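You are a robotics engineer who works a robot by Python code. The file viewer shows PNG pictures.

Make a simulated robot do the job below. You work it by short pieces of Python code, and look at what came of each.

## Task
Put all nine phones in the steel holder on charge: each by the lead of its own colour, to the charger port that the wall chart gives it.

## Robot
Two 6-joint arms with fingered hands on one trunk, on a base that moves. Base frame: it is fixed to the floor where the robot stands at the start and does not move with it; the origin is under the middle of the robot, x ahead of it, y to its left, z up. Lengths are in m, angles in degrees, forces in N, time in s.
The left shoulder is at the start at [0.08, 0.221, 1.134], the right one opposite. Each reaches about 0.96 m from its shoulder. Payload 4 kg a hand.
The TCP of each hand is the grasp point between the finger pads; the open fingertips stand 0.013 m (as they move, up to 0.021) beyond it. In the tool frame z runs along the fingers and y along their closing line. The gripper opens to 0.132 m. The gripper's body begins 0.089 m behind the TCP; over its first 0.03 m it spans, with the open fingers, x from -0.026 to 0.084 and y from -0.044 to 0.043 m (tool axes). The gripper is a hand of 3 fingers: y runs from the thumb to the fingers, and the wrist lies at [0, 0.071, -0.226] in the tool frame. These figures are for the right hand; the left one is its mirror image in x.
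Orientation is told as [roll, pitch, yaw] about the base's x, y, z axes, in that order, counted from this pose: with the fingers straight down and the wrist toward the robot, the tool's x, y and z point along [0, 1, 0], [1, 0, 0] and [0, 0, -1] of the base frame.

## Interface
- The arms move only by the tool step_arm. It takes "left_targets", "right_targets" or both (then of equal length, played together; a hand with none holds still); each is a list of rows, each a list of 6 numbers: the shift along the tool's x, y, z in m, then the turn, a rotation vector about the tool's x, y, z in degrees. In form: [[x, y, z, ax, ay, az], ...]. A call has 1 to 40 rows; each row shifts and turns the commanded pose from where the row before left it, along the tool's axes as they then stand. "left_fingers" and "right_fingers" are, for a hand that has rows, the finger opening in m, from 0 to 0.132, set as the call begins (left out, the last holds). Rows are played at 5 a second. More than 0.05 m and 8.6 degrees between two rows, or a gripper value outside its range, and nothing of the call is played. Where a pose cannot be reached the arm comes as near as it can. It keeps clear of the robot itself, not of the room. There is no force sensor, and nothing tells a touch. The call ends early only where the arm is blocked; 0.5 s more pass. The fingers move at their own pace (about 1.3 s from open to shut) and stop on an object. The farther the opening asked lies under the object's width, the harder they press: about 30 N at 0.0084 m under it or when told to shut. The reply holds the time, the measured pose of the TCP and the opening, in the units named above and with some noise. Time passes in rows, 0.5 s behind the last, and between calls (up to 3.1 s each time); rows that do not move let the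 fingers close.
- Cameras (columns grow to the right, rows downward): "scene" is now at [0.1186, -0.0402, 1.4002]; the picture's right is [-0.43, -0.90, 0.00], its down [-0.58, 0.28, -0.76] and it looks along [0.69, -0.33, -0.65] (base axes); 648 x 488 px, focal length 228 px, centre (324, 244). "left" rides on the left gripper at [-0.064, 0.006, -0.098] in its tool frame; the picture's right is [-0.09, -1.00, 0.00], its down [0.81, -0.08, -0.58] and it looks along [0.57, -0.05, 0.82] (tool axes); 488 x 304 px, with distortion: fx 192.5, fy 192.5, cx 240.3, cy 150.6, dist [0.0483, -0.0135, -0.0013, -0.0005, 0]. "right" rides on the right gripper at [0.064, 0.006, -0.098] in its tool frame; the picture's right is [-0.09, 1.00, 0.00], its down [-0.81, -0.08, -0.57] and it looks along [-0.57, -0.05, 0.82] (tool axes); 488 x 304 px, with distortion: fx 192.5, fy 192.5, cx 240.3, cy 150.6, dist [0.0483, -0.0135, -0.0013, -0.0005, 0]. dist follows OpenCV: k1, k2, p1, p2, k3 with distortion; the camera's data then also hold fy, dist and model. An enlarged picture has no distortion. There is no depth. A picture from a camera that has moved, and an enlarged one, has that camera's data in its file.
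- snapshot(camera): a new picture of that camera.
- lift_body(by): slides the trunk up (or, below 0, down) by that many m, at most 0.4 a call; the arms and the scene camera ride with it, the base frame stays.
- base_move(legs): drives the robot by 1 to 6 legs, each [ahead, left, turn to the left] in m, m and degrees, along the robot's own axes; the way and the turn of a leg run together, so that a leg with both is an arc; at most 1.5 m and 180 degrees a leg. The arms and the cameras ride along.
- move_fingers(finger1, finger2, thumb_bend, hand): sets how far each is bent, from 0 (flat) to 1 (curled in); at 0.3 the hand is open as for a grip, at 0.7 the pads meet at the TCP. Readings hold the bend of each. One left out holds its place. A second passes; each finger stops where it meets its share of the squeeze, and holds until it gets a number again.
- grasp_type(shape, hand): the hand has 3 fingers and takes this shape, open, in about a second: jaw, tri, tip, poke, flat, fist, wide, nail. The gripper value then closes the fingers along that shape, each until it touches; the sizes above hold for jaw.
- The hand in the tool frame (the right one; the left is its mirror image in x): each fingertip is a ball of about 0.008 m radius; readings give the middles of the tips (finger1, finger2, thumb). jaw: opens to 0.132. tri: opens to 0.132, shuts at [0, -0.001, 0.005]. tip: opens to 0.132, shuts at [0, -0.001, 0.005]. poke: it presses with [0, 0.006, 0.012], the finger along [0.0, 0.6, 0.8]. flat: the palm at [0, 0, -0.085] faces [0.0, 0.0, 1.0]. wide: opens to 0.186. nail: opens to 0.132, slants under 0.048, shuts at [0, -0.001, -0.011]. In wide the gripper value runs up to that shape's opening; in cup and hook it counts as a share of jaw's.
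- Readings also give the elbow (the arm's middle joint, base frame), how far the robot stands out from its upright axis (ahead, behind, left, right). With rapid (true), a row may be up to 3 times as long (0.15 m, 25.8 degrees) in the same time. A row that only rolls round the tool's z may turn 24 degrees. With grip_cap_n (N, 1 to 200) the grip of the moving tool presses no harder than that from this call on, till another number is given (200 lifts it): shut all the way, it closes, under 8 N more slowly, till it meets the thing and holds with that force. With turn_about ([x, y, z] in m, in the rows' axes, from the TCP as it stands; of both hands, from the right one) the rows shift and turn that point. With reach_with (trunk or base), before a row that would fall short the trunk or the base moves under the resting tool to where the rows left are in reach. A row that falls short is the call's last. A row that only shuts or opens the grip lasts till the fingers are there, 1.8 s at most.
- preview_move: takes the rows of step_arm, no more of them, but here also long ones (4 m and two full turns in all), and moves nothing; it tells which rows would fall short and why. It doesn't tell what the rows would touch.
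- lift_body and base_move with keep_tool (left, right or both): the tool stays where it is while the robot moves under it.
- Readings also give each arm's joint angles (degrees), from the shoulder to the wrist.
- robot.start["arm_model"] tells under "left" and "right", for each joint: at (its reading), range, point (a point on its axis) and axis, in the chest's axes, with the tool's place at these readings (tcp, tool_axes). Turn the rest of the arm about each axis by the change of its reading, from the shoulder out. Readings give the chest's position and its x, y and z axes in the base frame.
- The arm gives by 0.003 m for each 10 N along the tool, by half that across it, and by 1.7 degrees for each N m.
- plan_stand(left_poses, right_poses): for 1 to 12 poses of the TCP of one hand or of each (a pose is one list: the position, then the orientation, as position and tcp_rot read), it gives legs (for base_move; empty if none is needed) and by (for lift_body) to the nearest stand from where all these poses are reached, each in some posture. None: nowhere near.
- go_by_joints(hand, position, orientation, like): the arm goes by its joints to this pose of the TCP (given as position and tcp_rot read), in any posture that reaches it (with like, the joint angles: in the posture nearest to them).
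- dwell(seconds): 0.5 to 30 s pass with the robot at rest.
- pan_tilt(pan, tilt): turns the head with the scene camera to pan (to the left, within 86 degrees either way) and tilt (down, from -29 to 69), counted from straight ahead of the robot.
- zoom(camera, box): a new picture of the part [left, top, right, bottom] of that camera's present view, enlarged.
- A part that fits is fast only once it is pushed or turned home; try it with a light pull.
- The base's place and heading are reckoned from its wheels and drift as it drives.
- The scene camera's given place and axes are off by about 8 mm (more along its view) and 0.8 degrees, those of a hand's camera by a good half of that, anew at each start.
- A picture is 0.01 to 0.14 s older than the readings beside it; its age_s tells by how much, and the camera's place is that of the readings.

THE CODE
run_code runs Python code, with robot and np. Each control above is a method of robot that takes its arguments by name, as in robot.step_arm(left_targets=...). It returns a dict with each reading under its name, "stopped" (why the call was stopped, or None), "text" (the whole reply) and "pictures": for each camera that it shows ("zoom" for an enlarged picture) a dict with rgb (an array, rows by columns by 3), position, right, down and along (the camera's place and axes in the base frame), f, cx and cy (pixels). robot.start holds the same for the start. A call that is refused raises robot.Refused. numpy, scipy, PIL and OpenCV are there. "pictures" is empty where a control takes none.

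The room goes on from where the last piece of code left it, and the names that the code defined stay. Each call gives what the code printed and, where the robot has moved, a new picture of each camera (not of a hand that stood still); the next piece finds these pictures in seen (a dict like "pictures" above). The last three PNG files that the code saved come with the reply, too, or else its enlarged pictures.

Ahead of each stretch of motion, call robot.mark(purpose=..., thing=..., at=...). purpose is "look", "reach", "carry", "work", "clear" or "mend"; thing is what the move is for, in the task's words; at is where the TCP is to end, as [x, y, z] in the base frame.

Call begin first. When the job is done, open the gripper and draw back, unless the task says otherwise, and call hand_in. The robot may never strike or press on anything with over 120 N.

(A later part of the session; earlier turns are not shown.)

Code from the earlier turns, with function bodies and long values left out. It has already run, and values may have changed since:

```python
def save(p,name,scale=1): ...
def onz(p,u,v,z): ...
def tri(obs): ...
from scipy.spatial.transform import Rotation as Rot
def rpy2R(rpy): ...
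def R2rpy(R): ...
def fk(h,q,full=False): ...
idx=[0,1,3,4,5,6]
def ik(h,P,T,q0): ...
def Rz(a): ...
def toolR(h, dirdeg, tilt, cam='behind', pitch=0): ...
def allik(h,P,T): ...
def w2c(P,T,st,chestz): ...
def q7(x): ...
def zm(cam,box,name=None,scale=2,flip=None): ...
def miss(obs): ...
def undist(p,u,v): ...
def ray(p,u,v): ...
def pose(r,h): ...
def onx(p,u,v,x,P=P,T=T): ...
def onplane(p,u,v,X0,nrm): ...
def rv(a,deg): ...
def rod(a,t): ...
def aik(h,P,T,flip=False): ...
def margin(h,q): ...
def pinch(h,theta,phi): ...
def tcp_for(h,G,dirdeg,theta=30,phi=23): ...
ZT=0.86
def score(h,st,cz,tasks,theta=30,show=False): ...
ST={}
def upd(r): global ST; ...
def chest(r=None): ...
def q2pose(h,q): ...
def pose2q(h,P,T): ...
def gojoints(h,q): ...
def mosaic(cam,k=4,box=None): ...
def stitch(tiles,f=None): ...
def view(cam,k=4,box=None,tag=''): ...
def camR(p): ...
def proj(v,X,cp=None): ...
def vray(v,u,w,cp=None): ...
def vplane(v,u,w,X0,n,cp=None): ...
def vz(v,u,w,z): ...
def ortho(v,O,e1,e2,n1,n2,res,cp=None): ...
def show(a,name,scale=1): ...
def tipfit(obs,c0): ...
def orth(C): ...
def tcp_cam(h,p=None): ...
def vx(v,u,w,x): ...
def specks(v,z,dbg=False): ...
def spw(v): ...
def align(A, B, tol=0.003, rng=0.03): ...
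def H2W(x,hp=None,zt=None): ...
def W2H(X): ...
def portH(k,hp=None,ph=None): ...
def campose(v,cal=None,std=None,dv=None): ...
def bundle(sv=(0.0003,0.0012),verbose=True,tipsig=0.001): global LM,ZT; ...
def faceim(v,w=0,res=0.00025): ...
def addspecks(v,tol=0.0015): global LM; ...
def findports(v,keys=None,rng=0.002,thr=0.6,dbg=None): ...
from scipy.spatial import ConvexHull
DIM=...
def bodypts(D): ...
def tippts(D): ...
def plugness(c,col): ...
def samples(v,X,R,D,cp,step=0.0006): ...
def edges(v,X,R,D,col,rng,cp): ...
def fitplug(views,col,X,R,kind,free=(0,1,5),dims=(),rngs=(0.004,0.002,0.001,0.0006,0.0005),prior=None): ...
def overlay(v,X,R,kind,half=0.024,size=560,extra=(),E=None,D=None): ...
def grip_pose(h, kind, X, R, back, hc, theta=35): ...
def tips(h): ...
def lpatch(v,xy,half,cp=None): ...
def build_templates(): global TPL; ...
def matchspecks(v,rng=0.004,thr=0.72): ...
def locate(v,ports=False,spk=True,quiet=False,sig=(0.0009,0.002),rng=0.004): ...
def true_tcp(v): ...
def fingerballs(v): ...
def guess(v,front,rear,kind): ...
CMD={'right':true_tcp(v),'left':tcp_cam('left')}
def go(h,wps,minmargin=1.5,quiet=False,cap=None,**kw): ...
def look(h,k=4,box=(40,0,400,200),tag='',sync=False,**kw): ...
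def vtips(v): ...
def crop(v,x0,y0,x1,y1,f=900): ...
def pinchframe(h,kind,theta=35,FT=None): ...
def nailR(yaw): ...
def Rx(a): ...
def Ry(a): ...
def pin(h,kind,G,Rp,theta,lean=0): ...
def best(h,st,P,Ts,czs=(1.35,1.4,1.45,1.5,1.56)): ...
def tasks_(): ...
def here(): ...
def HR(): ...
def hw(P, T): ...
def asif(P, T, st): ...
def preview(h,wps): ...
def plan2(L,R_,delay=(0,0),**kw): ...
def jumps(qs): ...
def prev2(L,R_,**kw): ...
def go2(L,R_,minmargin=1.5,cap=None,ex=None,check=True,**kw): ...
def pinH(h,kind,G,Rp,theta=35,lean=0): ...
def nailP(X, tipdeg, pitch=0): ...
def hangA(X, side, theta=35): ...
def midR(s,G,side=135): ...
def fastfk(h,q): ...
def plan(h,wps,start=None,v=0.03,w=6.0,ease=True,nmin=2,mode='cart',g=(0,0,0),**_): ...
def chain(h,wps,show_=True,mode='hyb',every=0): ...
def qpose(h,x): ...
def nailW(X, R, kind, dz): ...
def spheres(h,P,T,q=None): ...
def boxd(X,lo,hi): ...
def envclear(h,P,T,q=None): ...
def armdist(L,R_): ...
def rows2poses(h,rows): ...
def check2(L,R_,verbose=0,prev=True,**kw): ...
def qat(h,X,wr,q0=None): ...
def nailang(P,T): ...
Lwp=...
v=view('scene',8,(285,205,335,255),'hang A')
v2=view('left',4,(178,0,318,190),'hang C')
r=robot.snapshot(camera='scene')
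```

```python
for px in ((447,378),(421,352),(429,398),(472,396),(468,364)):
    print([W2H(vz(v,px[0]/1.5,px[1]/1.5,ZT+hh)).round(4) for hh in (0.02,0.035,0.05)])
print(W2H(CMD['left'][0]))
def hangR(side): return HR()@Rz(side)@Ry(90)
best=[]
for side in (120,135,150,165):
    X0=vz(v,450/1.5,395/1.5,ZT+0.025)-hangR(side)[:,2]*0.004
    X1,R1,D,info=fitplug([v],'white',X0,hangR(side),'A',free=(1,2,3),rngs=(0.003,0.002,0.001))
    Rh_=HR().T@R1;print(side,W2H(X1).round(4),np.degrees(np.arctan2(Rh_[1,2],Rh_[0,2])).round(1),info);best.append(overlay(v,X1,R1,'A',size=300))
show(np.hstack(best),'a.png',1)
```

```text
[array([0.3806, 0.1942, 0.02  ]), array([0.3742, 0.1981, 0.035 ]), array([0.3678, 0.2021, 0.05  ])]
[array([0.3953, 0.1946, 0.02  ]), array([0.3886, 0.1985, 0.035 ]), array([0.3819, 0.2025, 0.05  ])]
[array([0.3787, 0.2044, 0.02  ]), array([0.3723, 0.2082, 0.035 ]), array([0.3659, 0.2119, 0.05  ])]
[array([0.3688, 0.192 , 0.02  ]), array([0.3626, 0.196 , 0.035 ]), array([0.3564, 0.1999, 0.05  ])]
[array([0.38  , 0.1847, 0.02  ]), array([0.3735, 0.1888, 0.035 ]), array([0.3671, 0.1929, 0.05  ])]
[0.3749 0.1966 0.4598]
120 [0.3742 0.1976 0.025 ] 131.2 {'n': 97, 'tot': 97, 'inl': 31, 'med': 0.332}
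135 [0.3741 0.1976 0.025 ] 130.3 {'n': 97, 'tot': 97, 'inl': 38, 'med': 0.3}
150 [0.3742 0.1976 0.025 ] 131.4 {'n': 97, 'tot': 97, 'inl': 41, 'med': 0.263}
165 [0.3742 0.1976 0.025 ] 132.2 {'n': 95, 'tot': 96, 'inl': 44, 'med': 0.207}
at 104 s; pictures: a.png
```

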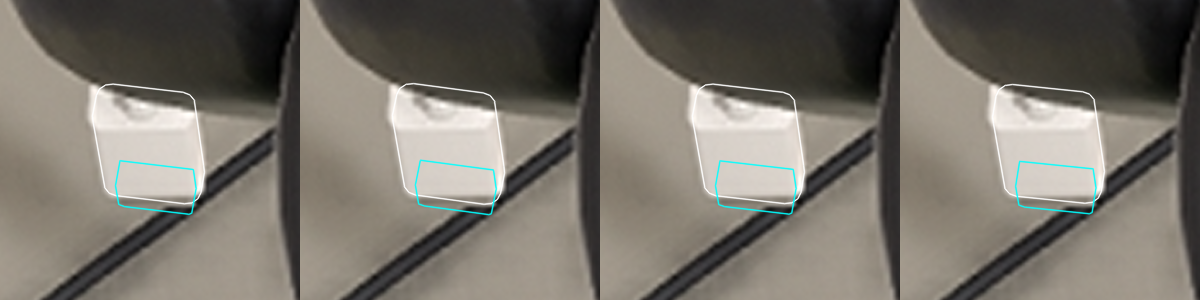

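```python
XC=np.array([0.40,0.20,0.495]);TIP=339;SIDE=TIP-184
Lh=hw(*nailP(XC,TIP,90));print(pose2q('left',*Lh)[idx].round(0))
G=np.array([XC[0]+0.003,XC[1]-0.001,XC[2]-0.435+0.015]);up=Rz(SIDE)[:,0]
Rpre=hw(*hangA(G+up*0.035,SIDE));print(pose2q('right',*Rpre)[idx].round(0),pose2q('right',*hw(*hangA(G,SIDE)))[idx].round(0))
Rwp=[qat('right',(-0.28,-0.08,0.29),(5,-95,0)),qat('right',(0.03,0.03,0.29),(50,-75,10)),qat('right',(0.27,0.19,0.15),(92,-38,25)),Rpre]
PS=check2([Lh],Rwp,verbose=3,v=0.045,w=8,mode='joint',stretch=False)
```

```text
[ -28.   -1.  127. -100. -103.  -37.]
[-50.   7.  62. 112. -21.  14.] [-48.  13.  54. 115. -22.   9.]
  left 32 rows margin 12 jump 4 {'wall': (351, 3), 'holder': (321, 3), 'table': (327, 3), 'desk': (261, 0)} end q [ -28.   -1.  127. -100. -103.  -37.]
  right 32 rows margin 11 jump 9 {'wall': (99, 8), 'holder': (59, 14), 'table': (62, 31), 'desk': (286, 31)} end q [-50.   7.  62. 112. -21.  14.]
  arms apart mm 103 at row 23 end 118
    0 (array([0.38, 0.2 , 0.47]), array([-30., -10., 131., -93., -97., -33.])) (array([-0.7 , -0.02,  0.25]), array([ 75.,  11., 100., -25., -98.,  -0.])) 301
    3 (array([0.41, 0.2 , 0.5 ]), array([ -28.,   -1.,  127., -100., -103.,  -37.])) (array([-0.6 , -0.05,  0.27]), array([ 67.,   1., 115., -20., -98.,  -0.])) 292
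    6 (array([0.41, 0.2 , 0.5 ]), array([ -28.,   -1.,  127., -100., -103.,  -37.])) (array([-0.48, -0.08,  0.3 ]), array([ 57.,  -8., 127., -11., -97.,  -0.])) 267
    9 (array([0.41, 0.2 , 0.5 ]), array([ -28.,   -1.,  127., -100., -103.,  -37.])) (array([-0.35, -0.08,  0.3 ]), array([ 46., -15., 135.,  -1., -96.,  -0.])) 255
    12 (array([0.41, 0.2 , 0.5 ]), array([ -28.,   -1.,  127., -100., -103.,  -37.])) (array([-0.22, -0.07,  0.28]), array([ 36., -21., 136.,  11., -94.,   0.])) 255
    15 (array([0.41, 0.2 , 0.5 ]), array([ -28.,   -1.,  127., -100., -103.,  -37.])) (array([-0.1 , -0.03,  0.27]), array([ 25., -26., 134.,  28., -87.,   4.])) 252
    18 (array([0.41, 0.2 , 0.5 ]), array([ -28.,   -1.,  127., -100., -103.,  -37.])) (array([0.01, 0.02, 0.28]), array([ 12., -28., 132.,  46., -77.,   9.])) 175
    21 (array([0.41, 0.2 , 0.5 ]), array([ -28.,   -1.,  127., -100., -103.,  -37.])) (array([0.1 , 0.07, 0.29]), array([ -4., -27., 124.,  62., -66.,  15.])) 117
    24 (array([0.41, 0.2 , 0.5 ]), array([ -28.,   -1.,  127., -100., -103.,  -37.])) (array([0.2 , 0.13, 0.22]), array([-23., -19., 108.,  78., -52.,  22.])) 107
    27 (array([0.41, 0.2 , 0.5 ]), array([ -28.,   -1.,  127., -100., -103.,  -37.])) (array([0.28, 0.2 , 0.14]), array([-39.,  -9.,  87.,  94., -36.,  25.])) 151
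    30 (array([0.41, 0.2 , 0.5 ]), array([ -28.,   -1.,  127., -100., -103.,  -37.])) (array([0.36, 0.22, 0.08]), array([-49.,   5.,  65., 110., -22.,  15.])) 123
   ["right hand would fall short: row 16, 17, 18, 19, 20, 21, 22, 23 (row 16: the arm would meet the robot's body; short by 0.027 m and 5.0 degrees; another posture of the arm reaches the last pose; with reach_with the robot looks for a place from which the rows are in reach)"]
at 104 s; pictures: scene
```

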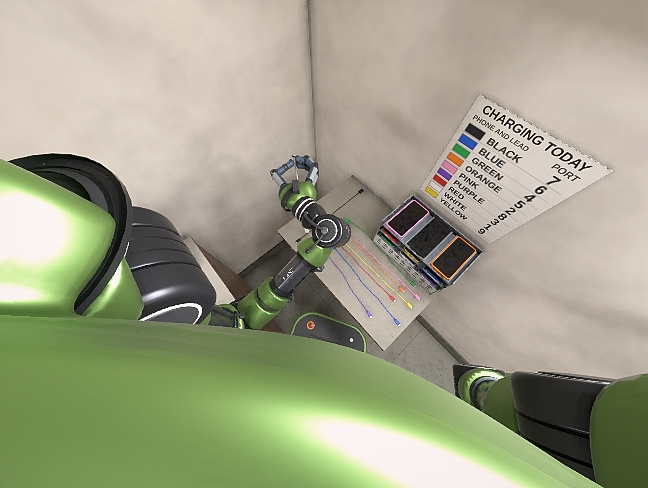

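```python
Rwp=[qpose('right',[42,-10,128,0,-100,0]),qpose('right',[8,-17,128,42,-88,10]),qat('right',(0.27,0.17,0.16),(90,-42,25)),Rpre]
PS=check2([Lh],Rwp,verbose=3,v=0.045,w=8,mode='joint',stretch=False)
```

```text
left 36 rows margin 12 jump 4 {'wall': (351, 3), 'holder': (321, 3), 'table': (327, 3), 'desk': (261, 0)} end q [ -28.   -1.  127. -100. -103.  -37.]
  right 36 rows margin 15 jump 8 {'wall': (67, 10), 'holder': (45, 15), 'table': (62, 35), 'desk': (286, 35)} end q [-50.   7.  62. 112. -21.  14.]
  arms apart mm 83 at row 26 end 118
    0 (array([0.38, 0.2 , 0.47]), array([-30., -10., 131., -93., -97., -33.])) (array([-0.7 , -0.02,  0.25]), array([ 75.,  11., 100., -25., -98.,  -0.])) 302
    3 (array([0.41, 0.2 , 0.5 ]), array([ -28.,   -1.,  127., -100., -103.,  -37.])) (array([-0.61, -0.06,  0.26]), array([ 67.,   4., 110., -20., -99.,  -0.])) 298
    6 (array([0.41, 0.2 , 0.5 ]), array([ -28.,   -1.,  127., -100., -103.,  -37.])) (array([-0.5 , -0.09,  0.28]), array([  57.,   -3.,  120.,  -13., -100.,   -0.])) 280
    9 (array([0.41, 0.2 , 0.5 ]), array([ -28.,   -1.,  127., -100., -103.,  -37.])) (array([-0.39, -0.11,  0.28]), array([  48.,   -8.,  127.,   -5., -100.,   -0.])) 269
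    12 (array([0.41, 0.2 , 0.5 ]), array([ -28.,   -1.,  127., -100., -103.,  -37.])) (array([-0.27, -0.11,  0.26]), array([  38.,  -11.,  128.,    4., -100.,    0.])) 267
    15 (array([0.41, 0.2 , 0.5 ]), array([ -28.,   -1.,  127., -100., -103.,  -37.])) (array([-0.16, -0.1 ,  0.26]), array([ 29., -14., 128.,  15., -98.,   2.])) 271
    18 (array([0.41, 0.2 , 0.5 ]), array([ -28.,   -1.,  127., -100., -103.,  -37.])) (array([-0.06, -0.06,  0.26]), array([ 19., -16., 128.,  28., -94.,   6.])) 245
    21 (array([0.41, 0.2 , 0.5 ]), array([ -28.,   -1.,  127., -100., -103.,  -37.])) (array([ 0.05, -0.01,  0.29]), array([  8., -17., 128.,  41., -88.,  10.])) 162
    24 (array([0.41, 0.2 , 0.5 ]), array([ -28.,   -1.,  127., -100., -103.,  -37.])) (array([0.14, 0.05, 0.3 ]), array([ -5., -16., 122.,  57., -78.,  15.])) 94
    27 (array([0.41, 0.2 , 0.5 ]), array([ -28.,   -1.,  127., -100., -103.,  -37.])) (array([0.22, 0.11, 0.25]), array([-19., -14., 108.,  73., -60.,  22.])) 92
    30 (array([0.41, 0.2 , 0.5 ]), array([ -28.,   -1.,  127., -100., -103.,  -37.])) (array([0.27, 0.17, 0.16]), array([-33., -10.,  91.,  90., -42.,  25.])) 152
    33 (array([0.41, 0.2 , 0.5 ]), array([ -28.,   -1.,  127., -100., -103.,  -37.])) (array([0.34, 0.21, 0.09]), array([-46.,   2.,  69., 107., -25.,  17.])) 135
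   ['every row is in reach']
at 104 s; pictures: scene
```

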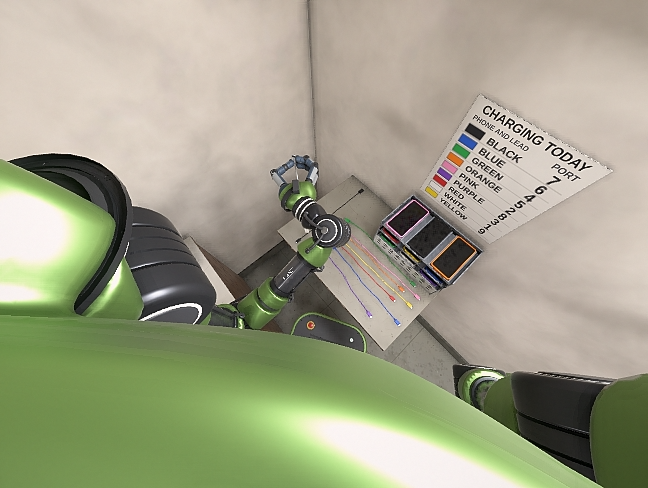

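```python
robot.mark(purpose='reach',thing='white lead, charger-end plug',at=hw(*hangA(G,SIDE))[0].round(3).tolist())
go2([Lh],Rwp,v=0.045,w=8,mode='joint',stretch=False)
print(ST['left_gripper_width'])
v=look('right',4,(100,20,380,220),'R pre hang white');vH=v
show(v['rgb'][::-1,::-1],'a.png',0.9)
vs=view('scene',8,(270,195,335,255),'hang A');show(vs['rgb'],'b.png',1.2)
```

```text
left 36 rows; margin 12 reading-cmd [ 2.   3.  -1.4] [0.05 0.09 0.33] chest 1.5614 t 112.3
right 36 rows; margin 15 reading-cmd [ 3.1 -0.4  1.3] [-0.22 -0.26  0.1 ] chest 1.5614 t 112.3
0.0027
locate R pre hang white 4 [] med 0.11 dv [ 0.07 -0.73  1.62] [0.11 0.14 0.02] sd [0.44 0.41 0.34]
   true-cmd mm [ 2.32 -1.05  0.42] [-0.29 -0.26 -0.14]
at 112 s; pictures: scene, right, left, a.png, b.png
```

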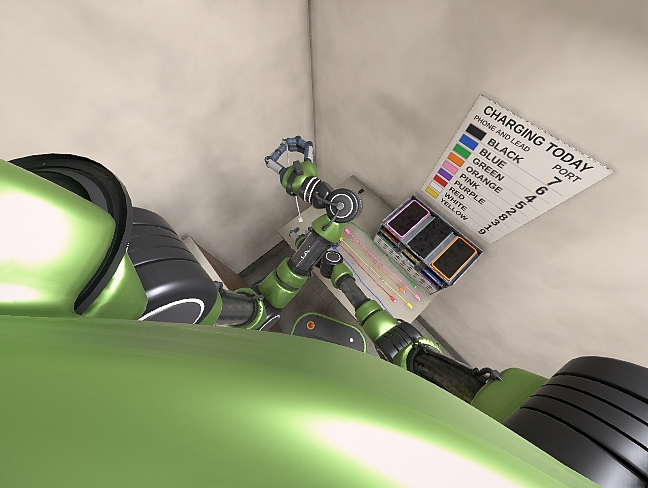

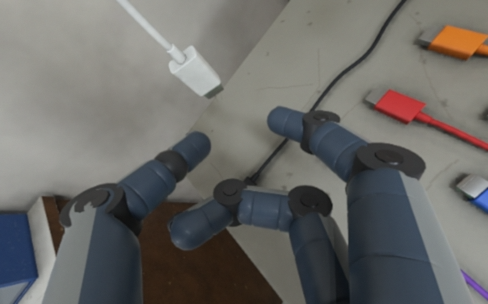

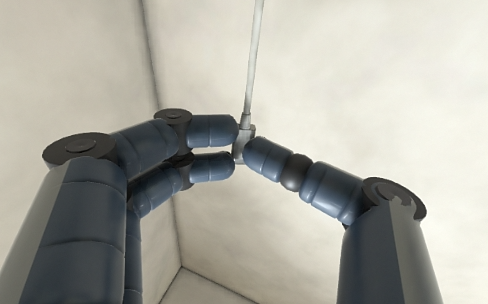

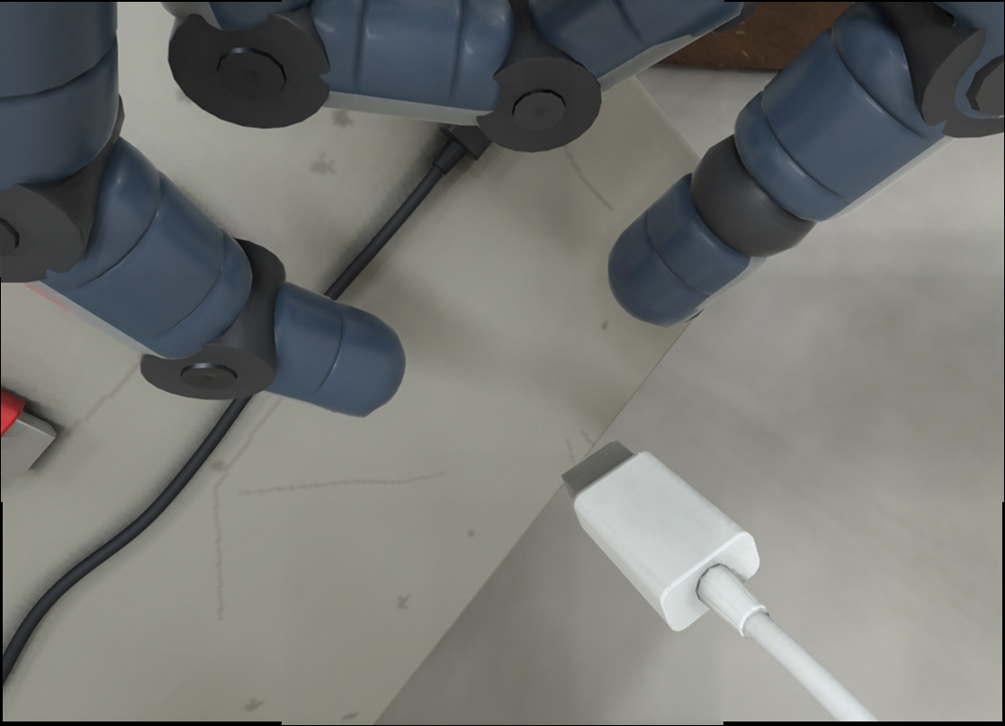

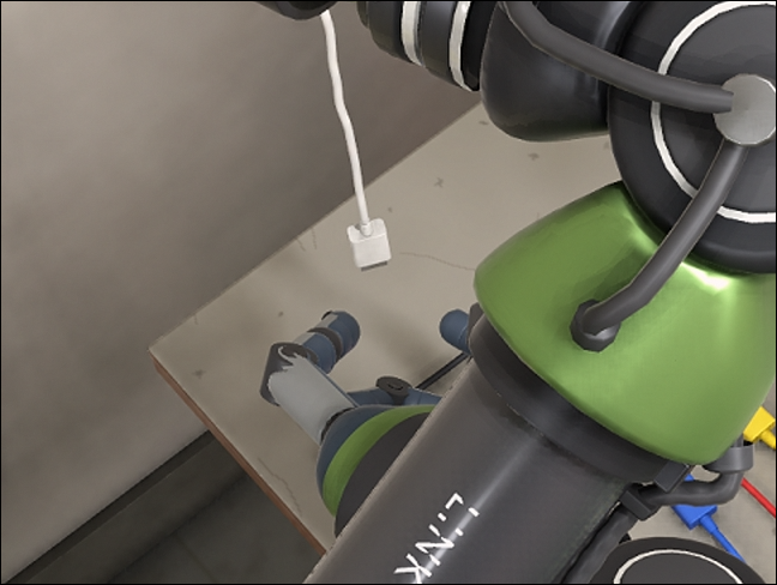

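```python
def ang3(R):
    Rh_=HR().T@R;return dict(fw=Rh_[:,0].round(3),side=round(float(np.degrees(np.arctan2(Rh_[1,2],Rh_[0,2]))),1))
X0=H2W(G-[0,0,0.015]);R0_=hangR(SIDE)
c=[np.array([v['rgb'].shape[1],v['rgb'].shape[0]])-np.array((662,540))/0.9,np.array((369,243))/1.2]
o1,d1=campose(v)[0],vray(v,*c[0]);o2,d2=campose(vs)[0],vray(vs,*c[1])
```

```text
at 112 s; pictures: none, as the robot has not moved
```

```python
def triang(*obs):
    A_=np.zeros((3,3));b=np.zeros(3);rs=[vray(v,*p) for v,p in obs]
    for o,d in rs: M=np.eye(3)-np.outer(d,d);A_+=M;b+=M@o
    X=np.linalg.solve(A_,b);return X,[round(float(np.linalg.norm(np.cross(X-o,d))*1000),2) for o,d in rs]
Xc_,miss_=triang((v,c[0]),(vs,c[1]));print(W2H(Xc_),miss_)
X1,R1,D,info=fitplug([v],'white',Xc_-[0,0,0.012],R0_,'A',free=range(6),rngs=(0.003,0.002,0.001,0.0006,0.0005));print(W2H(X1).round(4),ang3(R1),info)
o1=overlay(v,X1,R1,'A',E=fitplug.E[0]);o3=overlay(vs,X1,R1,'A')
X2,R2,D,info=fitplug([v,vs],'white',X1,R1,'A',free=range(6),rngs=(0.002,0.001,0.0006,0.0005));print(W2H(X2).round(4),ang3(R2),info)
show(np.hstack([o1,o3]),'a.png',1)
```

```text
[0.4061 0.2013 0.0974] [0.36, 0.36]
[0.4042 0.2017 0.0863] {'fw': array([ 0.042, -0.008, -0.999]), 'side': 155.8} {'n': 141, 'tot': 141, 'inl': 132, 'med': 0.025}
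[0.4056 0.2015 0.0847] {'fw': array([-0.006,  0.   , -1.   ]), 'side': 155.3} {'n': 241, 'tot': 244, 'inl': 138, 'med': 0.079}
at 112 s; pictures: a.png
```

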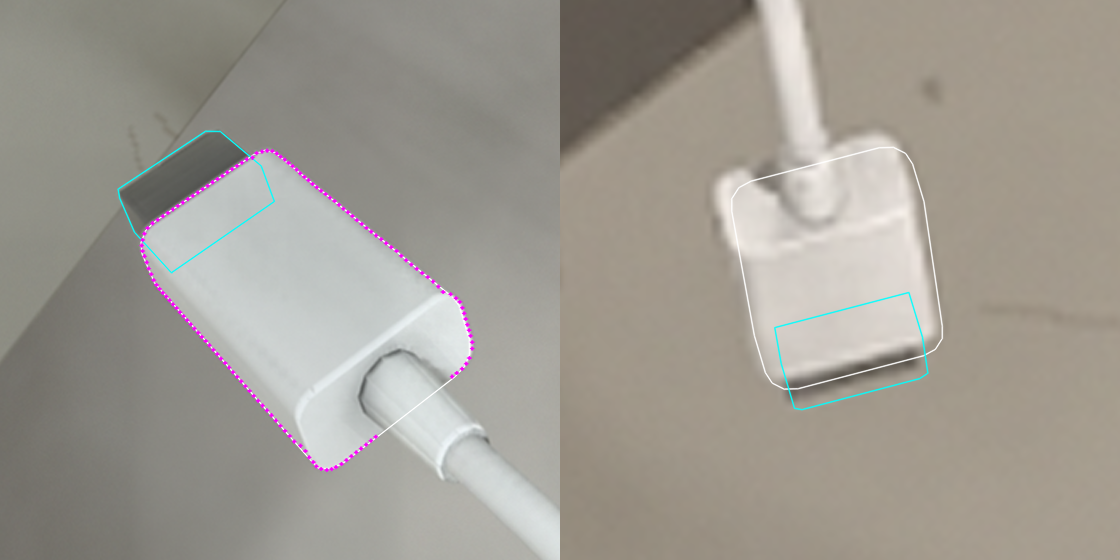

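```python
def inhand(v,X,R,h,kind,theta):
    """plug pose against the pinch frame of the hand in view v: offsets (mm) of the body front and turn (deg) in pinch axes"""
    P,T=true_tcp(v);B,g=pinchframe(h,kind,theta);F=T@B;o=P+T@g
    return F.T@(X-o)*1000,np.degrees(Rot.from_matrix(F.T@R).as_rotvec())
XA,RA=X1,R1
CMD['right']=true_tcp(v)
tgt=pin('right','A',XA+RA@[-0.015,0,0],RA,35)
go('right',[tgt],v=0.012,cap=20)
v=look('right',4,(148,40,348,200),'R round white A')
X1,R1,D,info=fitplug([v],'white',XA,RA,'A',free=range(6),rngs=(0.002,0.001,0.0006,0.0005));print(W2H(X1).round(4),ang3(R1),info)
print([a.round(2) for a in inhand(v,X1,R1,'right','A',35)])
print(((vtips(v)-X1)@R1*1000).round(1))
show(overlay(v,X1,R1,'A',half=0.035,size=800,E=fitplug.E[0]),'a.png',1)
```

```text
right 6 rows; margin 36 reading-cmd mm [-1.  -1.2 -1. ] deg [ 0.21  0.3  -0.05] chest 1.5614 t 113.9
locate R round white A 6 [] med 0.05 dv [0.76 0.28 0.61] [0.04 0.09 0.04] sd [0.46 0.4  0.2 ]
   true-cmd mm [-2.19 -1.43  0.04] [0.09 0.33 0.05]
[0.4041 0.2014 0.0872] {'fw': array([ 0.036, -0.011, -0.999]), 'side': 152.9} {'n': 106, 'tot': 107, 'inl': 104, 'med': 0.033}
[array([14.15, -2.01, -1.33]), array([2.99, 0.13, 0.2 ])]
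[[ -9.6  27.2   3.6]
 [-36.3 -24.2  45.2]
 [-19.1 -24.4  -1.3]]
at 114 s; pictures: scene, right, a.png
```

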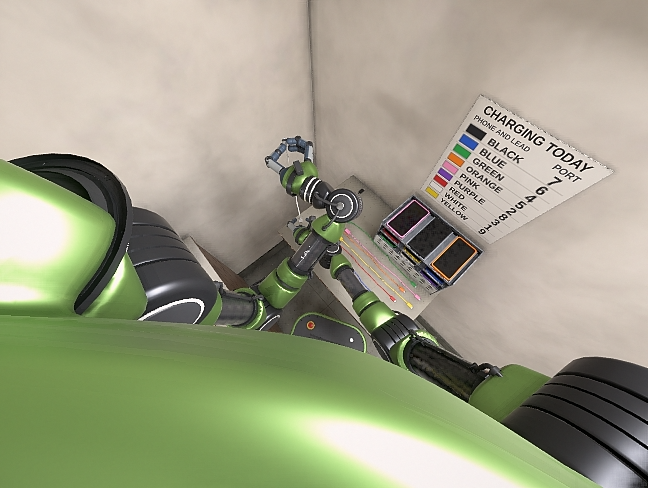

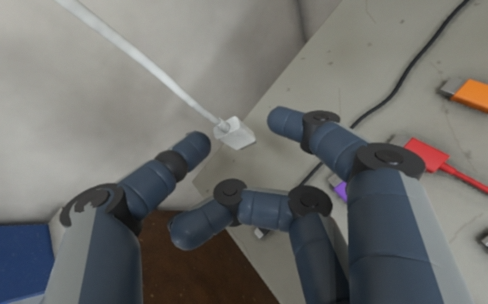

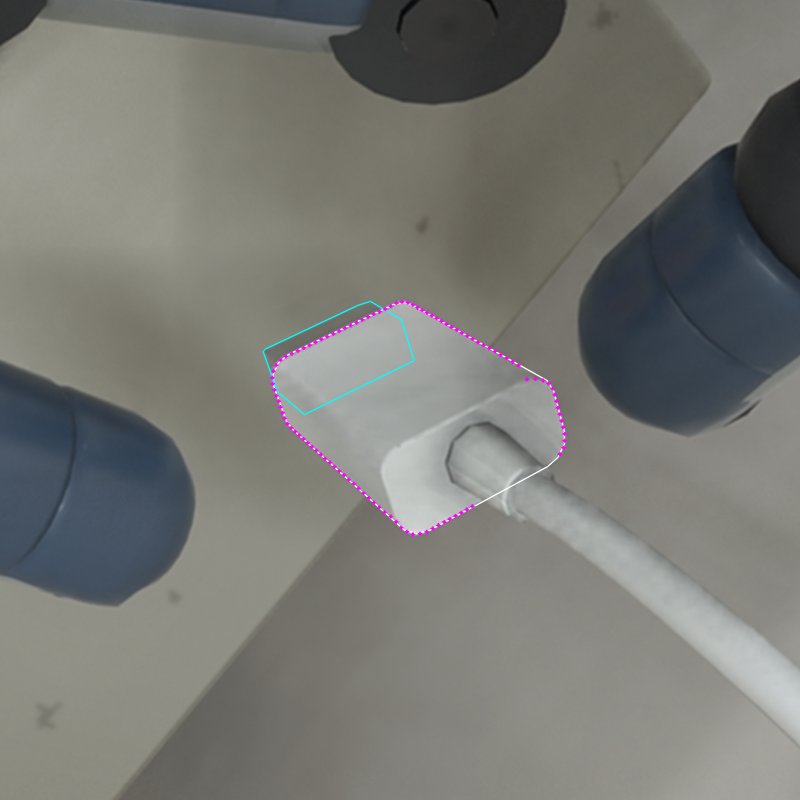

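```python
def nudge(h,kind,theta,d,rot=(0,0,0),**kw):
    """shift (mm) and turn (deg) the pinch frame in its own axes"""
    P,T=CMD[h];B,g=pinchframe(h,kind,theta);F=T@B;o=P+T@g+F@np.array(d)/1000;T2=F@Rot.from_rotvec(np.radians(rot)).as_matrix()@B.T
    go(h,[(o-T2@g,T2)],**dict(dict(nmin=1,v=0.01,ease=False),**kw))
nudge('right','A',35,(-0.5,-2.0,-1.3),(1.5,0,0))
upd(robot.move_fingers(finger1=0.76,thumb_bend=0.76,hand='right'))
print(ST['t'],ST['right_bend'],ST['right_fingertips'],ST['right_gripper_width'])
upd(robot.dwell(seconds=0.5))
print(ST['t'],ST['right_bend'],ST['right_fingertips'],ST['right_gripper_width'])
v=look('right',4,(148,40,348,200),'R pinch white A')
show(v['rgb'][::-1,::-1],'a.png',1.3)
```

```text
right 1 rows; margin 36 reading-cmd mm [-2.4 -1.3 -0.4] deg [0.02 0.33 0.21] chest 1.5614 t 114.6
115.7 [0.66, 1.0, 0.69] [[0.0127, 0.0154, 0.0034], [-0.012, -0.0215, -0.0442], [-0.0001, -0.0103, 0.0032]] 0.0126
116.2 [0.66, 1.0, 0.69] [[0.0118, 0.0147, 0.0025], [-0.012, -0.0215, -0.0442], [-0.0001, -0.0103, 0.0032]] 0.0126
locate R pinch white A 5 [] med 0.03 dv [-0.6  -0.01 -0.89] [ 0.03 -0.01  0.04] sd [0.41 0.4  0.28]
   true-cmd mm [-2.98 -1.34 -0.04] [0.12 0.31 0.03]
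at 116 s; pictures: scene, right, a.png
```

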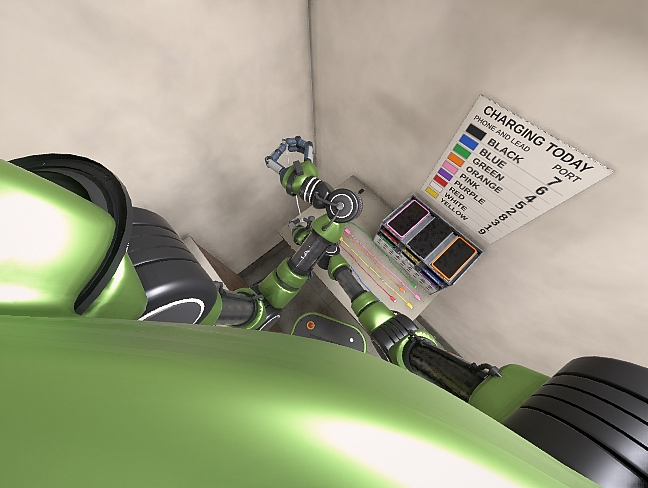

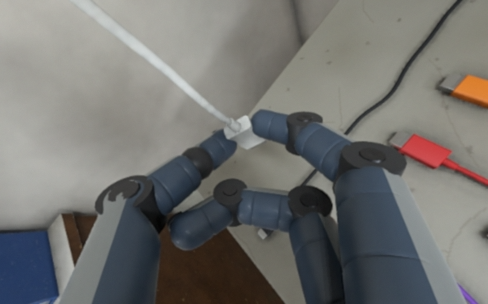

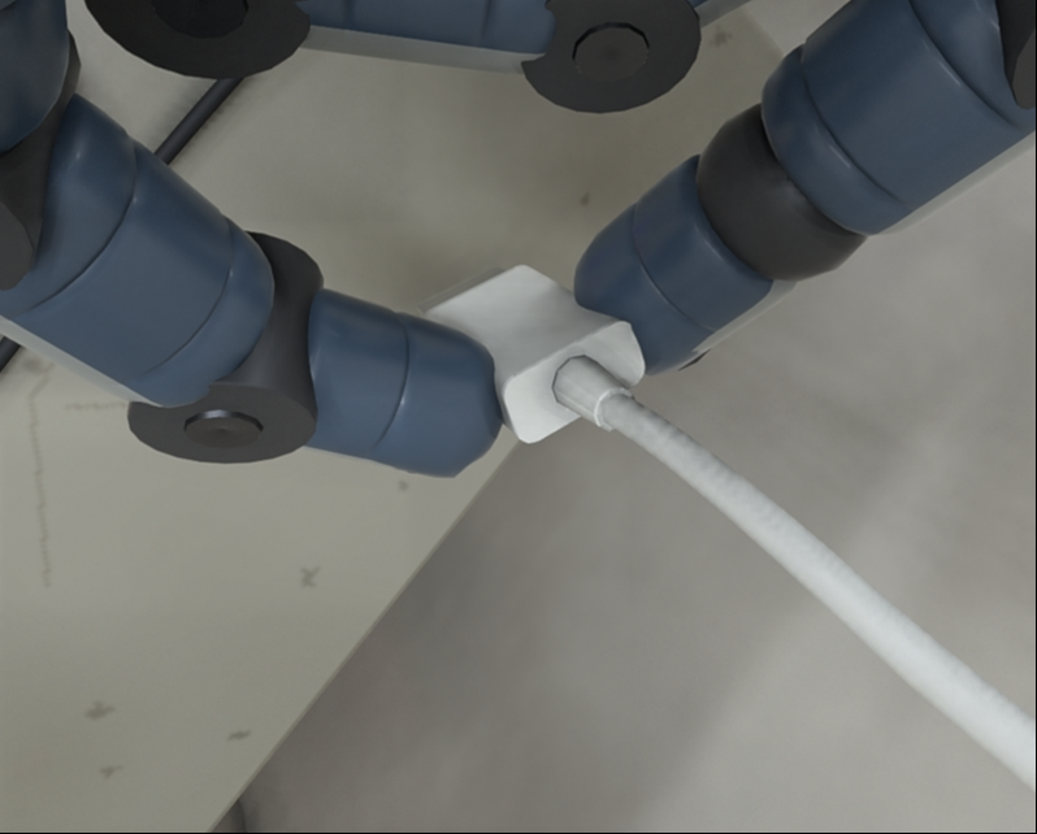

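```python
vP=v
P,T=true_tcp(v);B,g=pinchframe('right','A',35);F=T@B
X0=P+T@g+F@[0.015,0.002,0]
X1,R1,D,info=fitplug([v],'white',X0,F,'A',free=range(6),rngs=(0.003,0.002,0.001,0.0006,0.0005));print(W2H(X1).round(4),ang3(R1),info)
print([a.round(2) for a in inhand(v,X1,R1,'right','A',35)])
print(((vtips(v)-X1)@R1*1000).round(1))
show(overlay(v,X1,R1,'A',half=0.022,size=900,E=fitplug.E[0]),'a.png',1)
```

```text
[0.4004 0.1981 0.0864] {'fw': array([ 0.028, -0.033, -0.999]), 'side': 152.3} {'n': 39, 'tot': 42, 'inl': 39, 'med': 0.014}
[array([15.34,  4.22,  1.17]), array([2.05, 0.27, 1.6 ])]
[[-15.1  11.9   0.8]
 [-38.3 -30.4  42.4]
 [-15.4 -15.8   0.3]]
at 116 s; pictures: a.png
```

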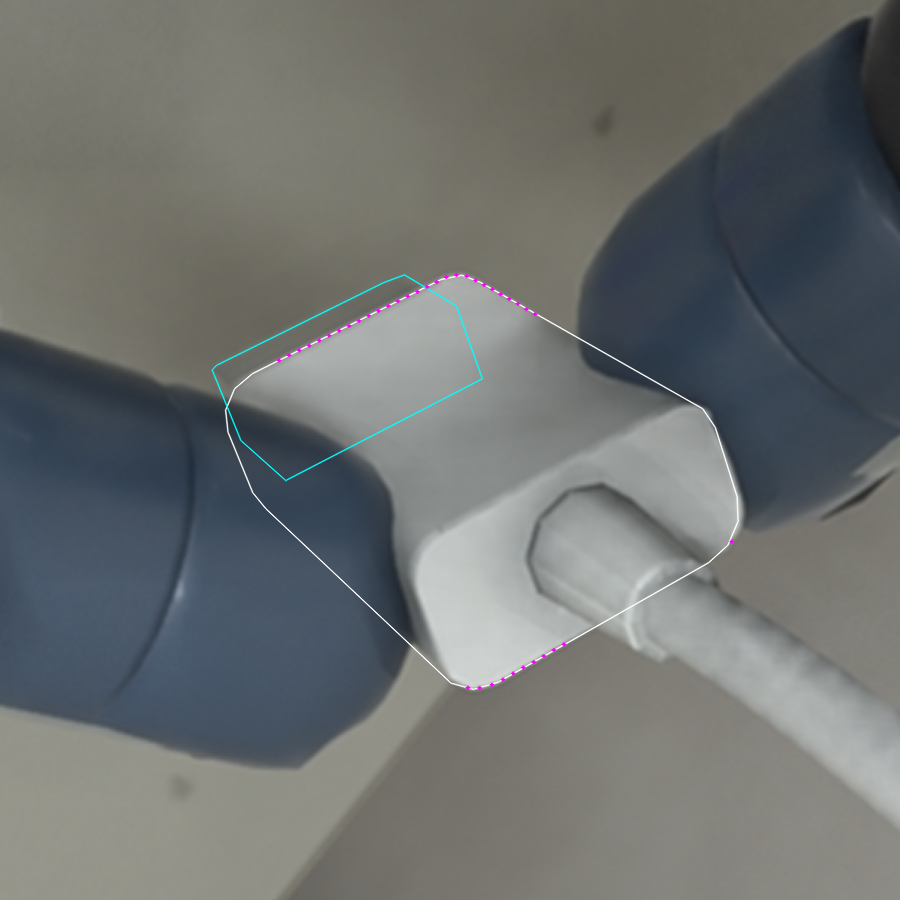

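```python
def samples(v,X,R,D,cp,step=0.0005):
    B=bodypts(D);Wp=X+B@R.T;uv=proj(v,Wp,cp);hv=ConvexHull(uv).vertices;S=[];N=[]
    for a,b in zip(hv,np.roll(hv,-1)):
        d=uv[b]-uv[a];l=np.linalg.norm(d);dist=np.linalg.norm(X-cp[0]);n=int(l/v['f']*dist/step+0.5)
        for t in (np.arange(n)+0.5)/max(n,1): S.append((a,b,t));N.append((d[1]/l,-d[0]/l))
    S=np.array(S);N=np.array(N);a,b,t=S[:,0].astype(int),S[:,1].astype(int),S[:,2:]
    Q=Wp[a]*(1-t)+Wp[b]*t;o=cp[0];dq=Q-o;lq=np.linalg.norm(dq,axis=1);dq/=lq[:,None];ok=np.ones(len(Q),bool)
    balls=[(X+R@np.array([-D['L']-s,0,0]),0.0034 if s<0.01 else 0.004) for s in(0,0.002,0.004,0.006,0.008,0.012,0.016)]
    for c,r in balls: ok&=np.linalg.norm(np.cross(c-o,dq),axis=1)>r
    for c,r in v.setdefault('fb',fingerballs(v)):
        pp=np.linalg.norm(np.cross(c-o,dq),axis=1);th=dq@(c-o)-np.sqrt(np.maximum(r*r-pp*pp,0));ok&=(pp>r)|(th>lq)
    return a[ok],b[ok],t[ok],N[ok],Q[ok]
X1,R1,D,info=fitplug([vP],'white',X1,R1,'A',free=range(6),rngs=(0.001,0.0006,0.0005));print(info,[a.round(2) for a in inhand(vP,X1,R1,'right','A',35)])
show(overlay(vP,X1,R1,'A',half=0.022,size=700,E=fitplug.E[0]),'a.png',1)
def sethold(h,v,X,R):
    P,T=true_tcp(v);HOLD[h]=(T.T@(X-P),T.T@R)
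def plugat(h,P,T): return P+T@HOLD[h][0],T@HOLD[h][1]
def tcpfor(h,X,R):
    T=R@HOLD[h][1].T;return X-T@HOLD[h][0],T
HOLD={};sethold('right',vP,X1,R1)
HOLD['left']=(np.array([0.010,0,-0.004]),np.diag([1.,-1,-1]))
def slack(PS,every=3):
    out=[]
    for i in list(range(0,len(PS['left']),every))+[len(PS['left'])-1]:
        a,Ra=plugat('right',*PS['right'][i]);c,Rc=plugat('left',*PS['left'][i]);a=a-Ra[:,0]*0.032;c=c-Rc[:,0]*0.028
        Rh_=HR().T@Ra;Rc=HR().T@Rc;hd=lambda R:(round(np.degrees(np.arctan2(R[1,0]+R[1,2]*-R[2,0],R[0,0]+R[0,2]*-R[2,0]))%360),round(np.degrees(np.arcsin(R[2,0]))),round(np.degrees(np.arcsin(R[2,1]))))
        print('   ',i,'A',W2H(a).round(2),hd(Rh_),'C',W2H(c).round(2),hd(Rc),'dist',round(np.linalg.norm(a-c),3))
def prein(h,k,gap):  # tip 'gap' short of the port
    kind='A' if k[1].isdigit() else 'C'
    return tcpfor(h,H2W(portH(k)+[0,DIM[kind]['tl']+gap,0]),HR()@Rz(-90))
Rin=prein('right','p1',0.018);print(pose2q('right',*Rin)[idx].round(0))
for t in (60,80,95):
  for X in ((0.38,0.25,0.12),(0.33,0.32,0.03),(0.33,0.32,0.006)):
    q=pose2q('left',*hw(*nailP(X,t,0)));print(t,X,None if q is None else q[idx].round(0),None if q is None else round(armdist(hw(*nailP(X,t,0)),Rin)*1000))
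```

```text
{'n': 67, 'tot': 70, 'inl': 63, 'med': 0.032} [array([15.24,  4.24,  1.22]), array([2.44, 0.21, 1.91])]
[ -37.   14.   63.  -25. -107.   15.]
60 (0.38, 0.25, 0.12) [  11.    8.   89.   17. -134.   27.] 88
60 (0.33, 0.32, 0.03) [  12.   -4.   88.   13. -122.   21.] 113
60 (0.33, 0.32, 0.006) [  12.   -3.   82.   13. -118.   20.] 128
80 (0.38, 0.25, 0.12) [  14.    6.   91.   29. -128.   48.] 107
80 (0.33, 0.32, 0.03) [  16.   -5.   89.   24. -117.   39.] 123
80 (0.33, 0.32, 0.006) [  16.   -4.   84.   23. -113.   37.] 137
95 (0.38, 0.25, 0.12) [  15.    4.   93.   35. -121.   62.] 113
95 (0.33, 0.32, 0.03) [  18.   -7.   91.   30. -111.   51.] 135
95 (0.33, 0.32, 0.006) [  18.   -6.   86.   29. -107.   49.] 148
at 116 s; pictures: a.png
```

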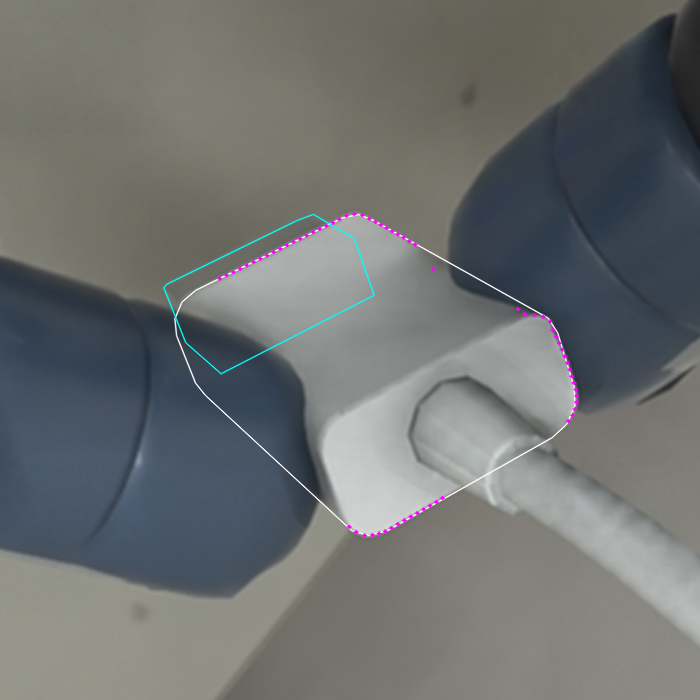

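```python
CMD['right']=true_tcp(vP)
Rwp=[qat('right',(0.33,0.18,0.12),(85,-42,12),[-45,5,65]),qat('right',(0.22,0.125,0.10),(25,-80,14),[-40,5,65]),Rin]
Lwp=[qat('left',(0.42,0.22,0.38),(-70,-105,-15),[-20,0,120]),qat('left',(0.39,0.26,0.22),(-20,-107,20),[0,0,110]),qat('left',(0.33,0.28,0.10),(22,-108,45),[10,0,100])]
PS=check2(Lwp,Rwp,verbose=4,v=0.03,w=6,mode='hyb');slack(PS)
```

```text
left 28 rows margin 7 jump 6 {'wall': (353, 0), 'holder': (250, 25), 'table': (99, 27), 'desk': (261, 5)} end q [   8.  -14.  111.   22. -108.   45.]
  right 28 rows margin 8 jump 6 {'wall': (223, 27), 'holder': (28, 27), 'table': (32, 27), 'desk': (307, 0)} end q [ -37.   14.   63.  -25. -107.   15.]
  arms apart mm 61 at row 27 end 61
    0 (array([0.41, 0.2 , 0.49]), array([ -28.,   -2.,  127.,  -98., -104.,  -36.])) (array([0.39, 0.2 , 0.1 ]), array([-48.,   9.,  63., 109., -22.,  14.])) 105
    4 (array([0.42, 0.21, 0.4 ]), array([ -23.,   -9.,  129.,  -77., -105.,  -20.])) (array([0.34, 0.18, 0.12]), array([-39.,   1.,  74.,  89., -39.,  12.])) 110
    8 (array([0.42, 0.23, 0.33]), array([ -18.,  -14.,  130.,  -56., -106.,   -5.])) (array([0.29, 0.16, 0.12]), array([-31.,  -3.,  83.,  65., -56.,  12.])) 88
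    12 (array([0.4 , 0.25, 0.27]), array([ -13.,  -16.,  129.,  -36., -106.,    9.])) (array([0.25, 0.14, 0.11]), array([-28.,  -4.,  91.,  40., -71.,  13.])) 81
    16 (array([0.39, 0.26, 0.21]), array([  -7.,  -17.,  126.,  -18., -107.,   21.])) (array([0.21, 0.12, 0.1 ]), array([-29.,  -3.,  95.,  19., -84.,  14.])) 87
    20 (array([0.37, 0.27, 0.16]), array([  -1.,  -16.,  121.,   -1., -108.,   32.])) (array([0.17, 0.09, 0.08]), array([-33.,   0.,  91.,  -1., -94.,  14.])) 107
    24 (array([0.34, 0.28, 0.12]), array([   5.,  -15.,  115.,   15., -108.,   41.])) (array([0.14, 0.06, 0.05]), array([ -36.,    8.,   76.,  -19., -103.,   15.])) 81
   ['every row is in reach']
    0 A [0.39 0.2  0.12] (156, -86, 2) C [0.4  0.2  0.47] (340, 88, -1) dist 0.348
    3 A [0.35 0.19 0.14] (182, -73, 13) C [0.41 0.21 0.41] (346, 75, -13) dist 0.279
    6 A [0.32 0.18 0.14] (209, -61, 27) C [0.41 0.22 0.35] (355, 60, -26) dist 0.236
    9 A [0.28 0.16 0.13] (228, -49, 41) C [0.4  0.23 0.3 ] (7, 45, -38) dist 0.217
    12 A [0.25 0.15 0.12] (241, -38, 50) C [0.39 0.24 0.26] (20, 31, -46) dist 0.213
    15 A [0.22 0.14 0.11] (251, -27, 50) C [0.38 0.25 0.22] (35, 18, -48) dist 0.219
    18 A [0.2  0.12 0.09] (259, -17, 42) C [0.37 0.25 0.19] (51, 8, -44) dist 0.235
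    21 A [0.17 0.1  0.07] (265, -9, 29) C [0.35 0.26 0.15] (65, -1, -35) dist 0.255
    24 A [0.15 0.07 0.04] (269, -3, 12) C [0.34 0.26 0.12] (77, -6, -24) dist 0.278
    27 A [0.13 0.06 0.03] (270, 0, 0) C [0.33 0.26 0.11] (82, -8, -17) dist 0.292
    27 A [0.13 0.06 0.03] (270, 0, 0) C [0.33 0.26 0.11] (82, -8, -17) dist 0.292
at 116 s; pictures: scene
```

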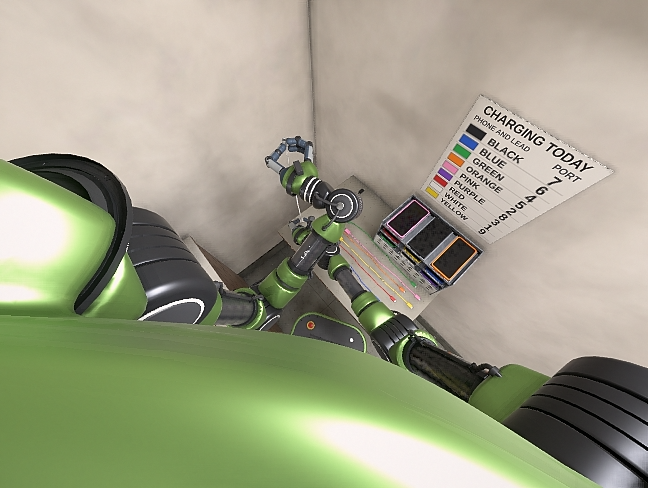

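```python
robot.mark(purpose='carry',thing='white lead, charger-end plug to port 1',at=Rin[0].round(3).tolist())
go2(Lwp,Rwp,v=0.03,w=6,mode='hyb')
print(ST['left_gripper_width'],ST['right_gripper_width'],ST['right_fingertips'])
v=look('right',4,(100,20,380,220),'R pre p1',ports=True);vI=v
show(v['rgb'][::-1,::-1],'a.png',1)
vs=view('scene',4,(260,170,430,330),'pre p1');show(vs['rgb'],'b.png',1.2)
```

```text
left 28 rows; margin 7 reading-cmd [ 0.7  1.9 -1.1] [0.09 0.54 0.29] chest 1.5614 t 122.3
right 28 rows; margin 8 reading-cmd [ 0.5  1.7 -0.7] [-0.22 -0.13 -0.05] chest 1.5614 t 122.3
0.003 0.0125 [[0.0118, 0.0147, 0.0025], [-0.012, -0.0215, -0.0442], [-0.0001, -0.0103, 0.0032]]
locate R pre p1 4 ['p2'] med 0.03 dv [-1.89  0.37 -0.09] [ 0.02  0.05 -0.04] sd [0.23 0.25 0.21]
   true-cmd mm [-0.05  1.98 -0.14] [-0.18 -0.15 -0.05]
at 122 s; pictures: scene, right, left, a.png, b.png
```

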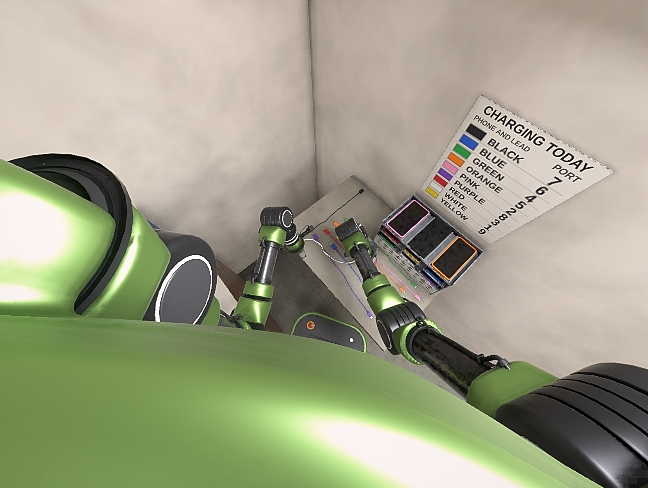

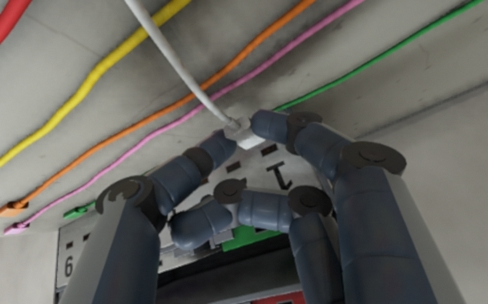

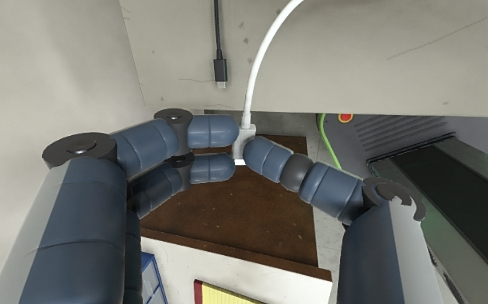

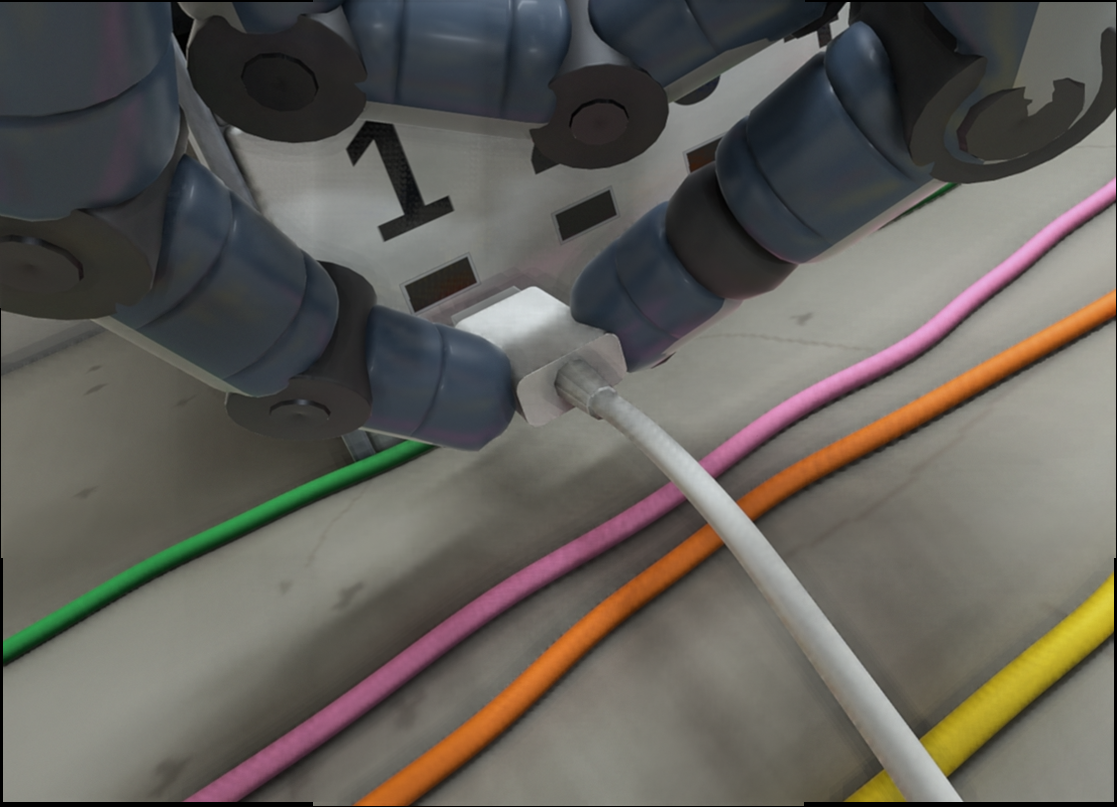

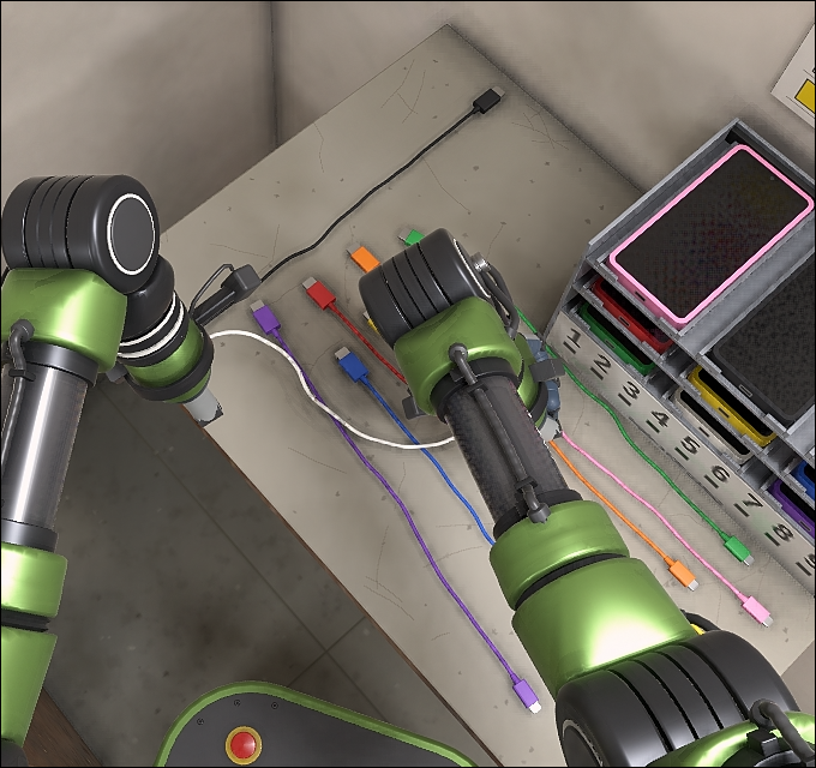

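```python
v6=view('right',6,(195,95,305,185),'R pre p1 z6');show(v6['rgb'][::-1,::-1],'a.png',1.6)
findports(v,['p1','p2','p3'],dbg=True,thr=0.3)
P,T=true_tcp(v);X0,R0_=plugat('right',P,T)
X1,R1,D,info=fitplug([v],'white',X0,R0_,'A',free=range(6),rngs=(0.001,0.0006,0.0005));print(info,[a.round(2) for a in inhand(v,X1,R1,'right','A',35)])
show(overlay(v,X1,R1,'A',half=0.022,size=700,E=fitplug.E[0]),'b.png',1)
```

```text
p1 0.9 [-0.03 -0.   -0.03]
  p2 0.95 [ 0.04 -0.    0.02]
  skip p3 0.45
{'n': 59, 'tot': 72, 'inl': 55, 'med': 0.023} [array([15.05,  3.9 ,  1.23]), array([ 2.57, -0.85,  1.15])]
at 122 s; pictures: a.png, b.png
```

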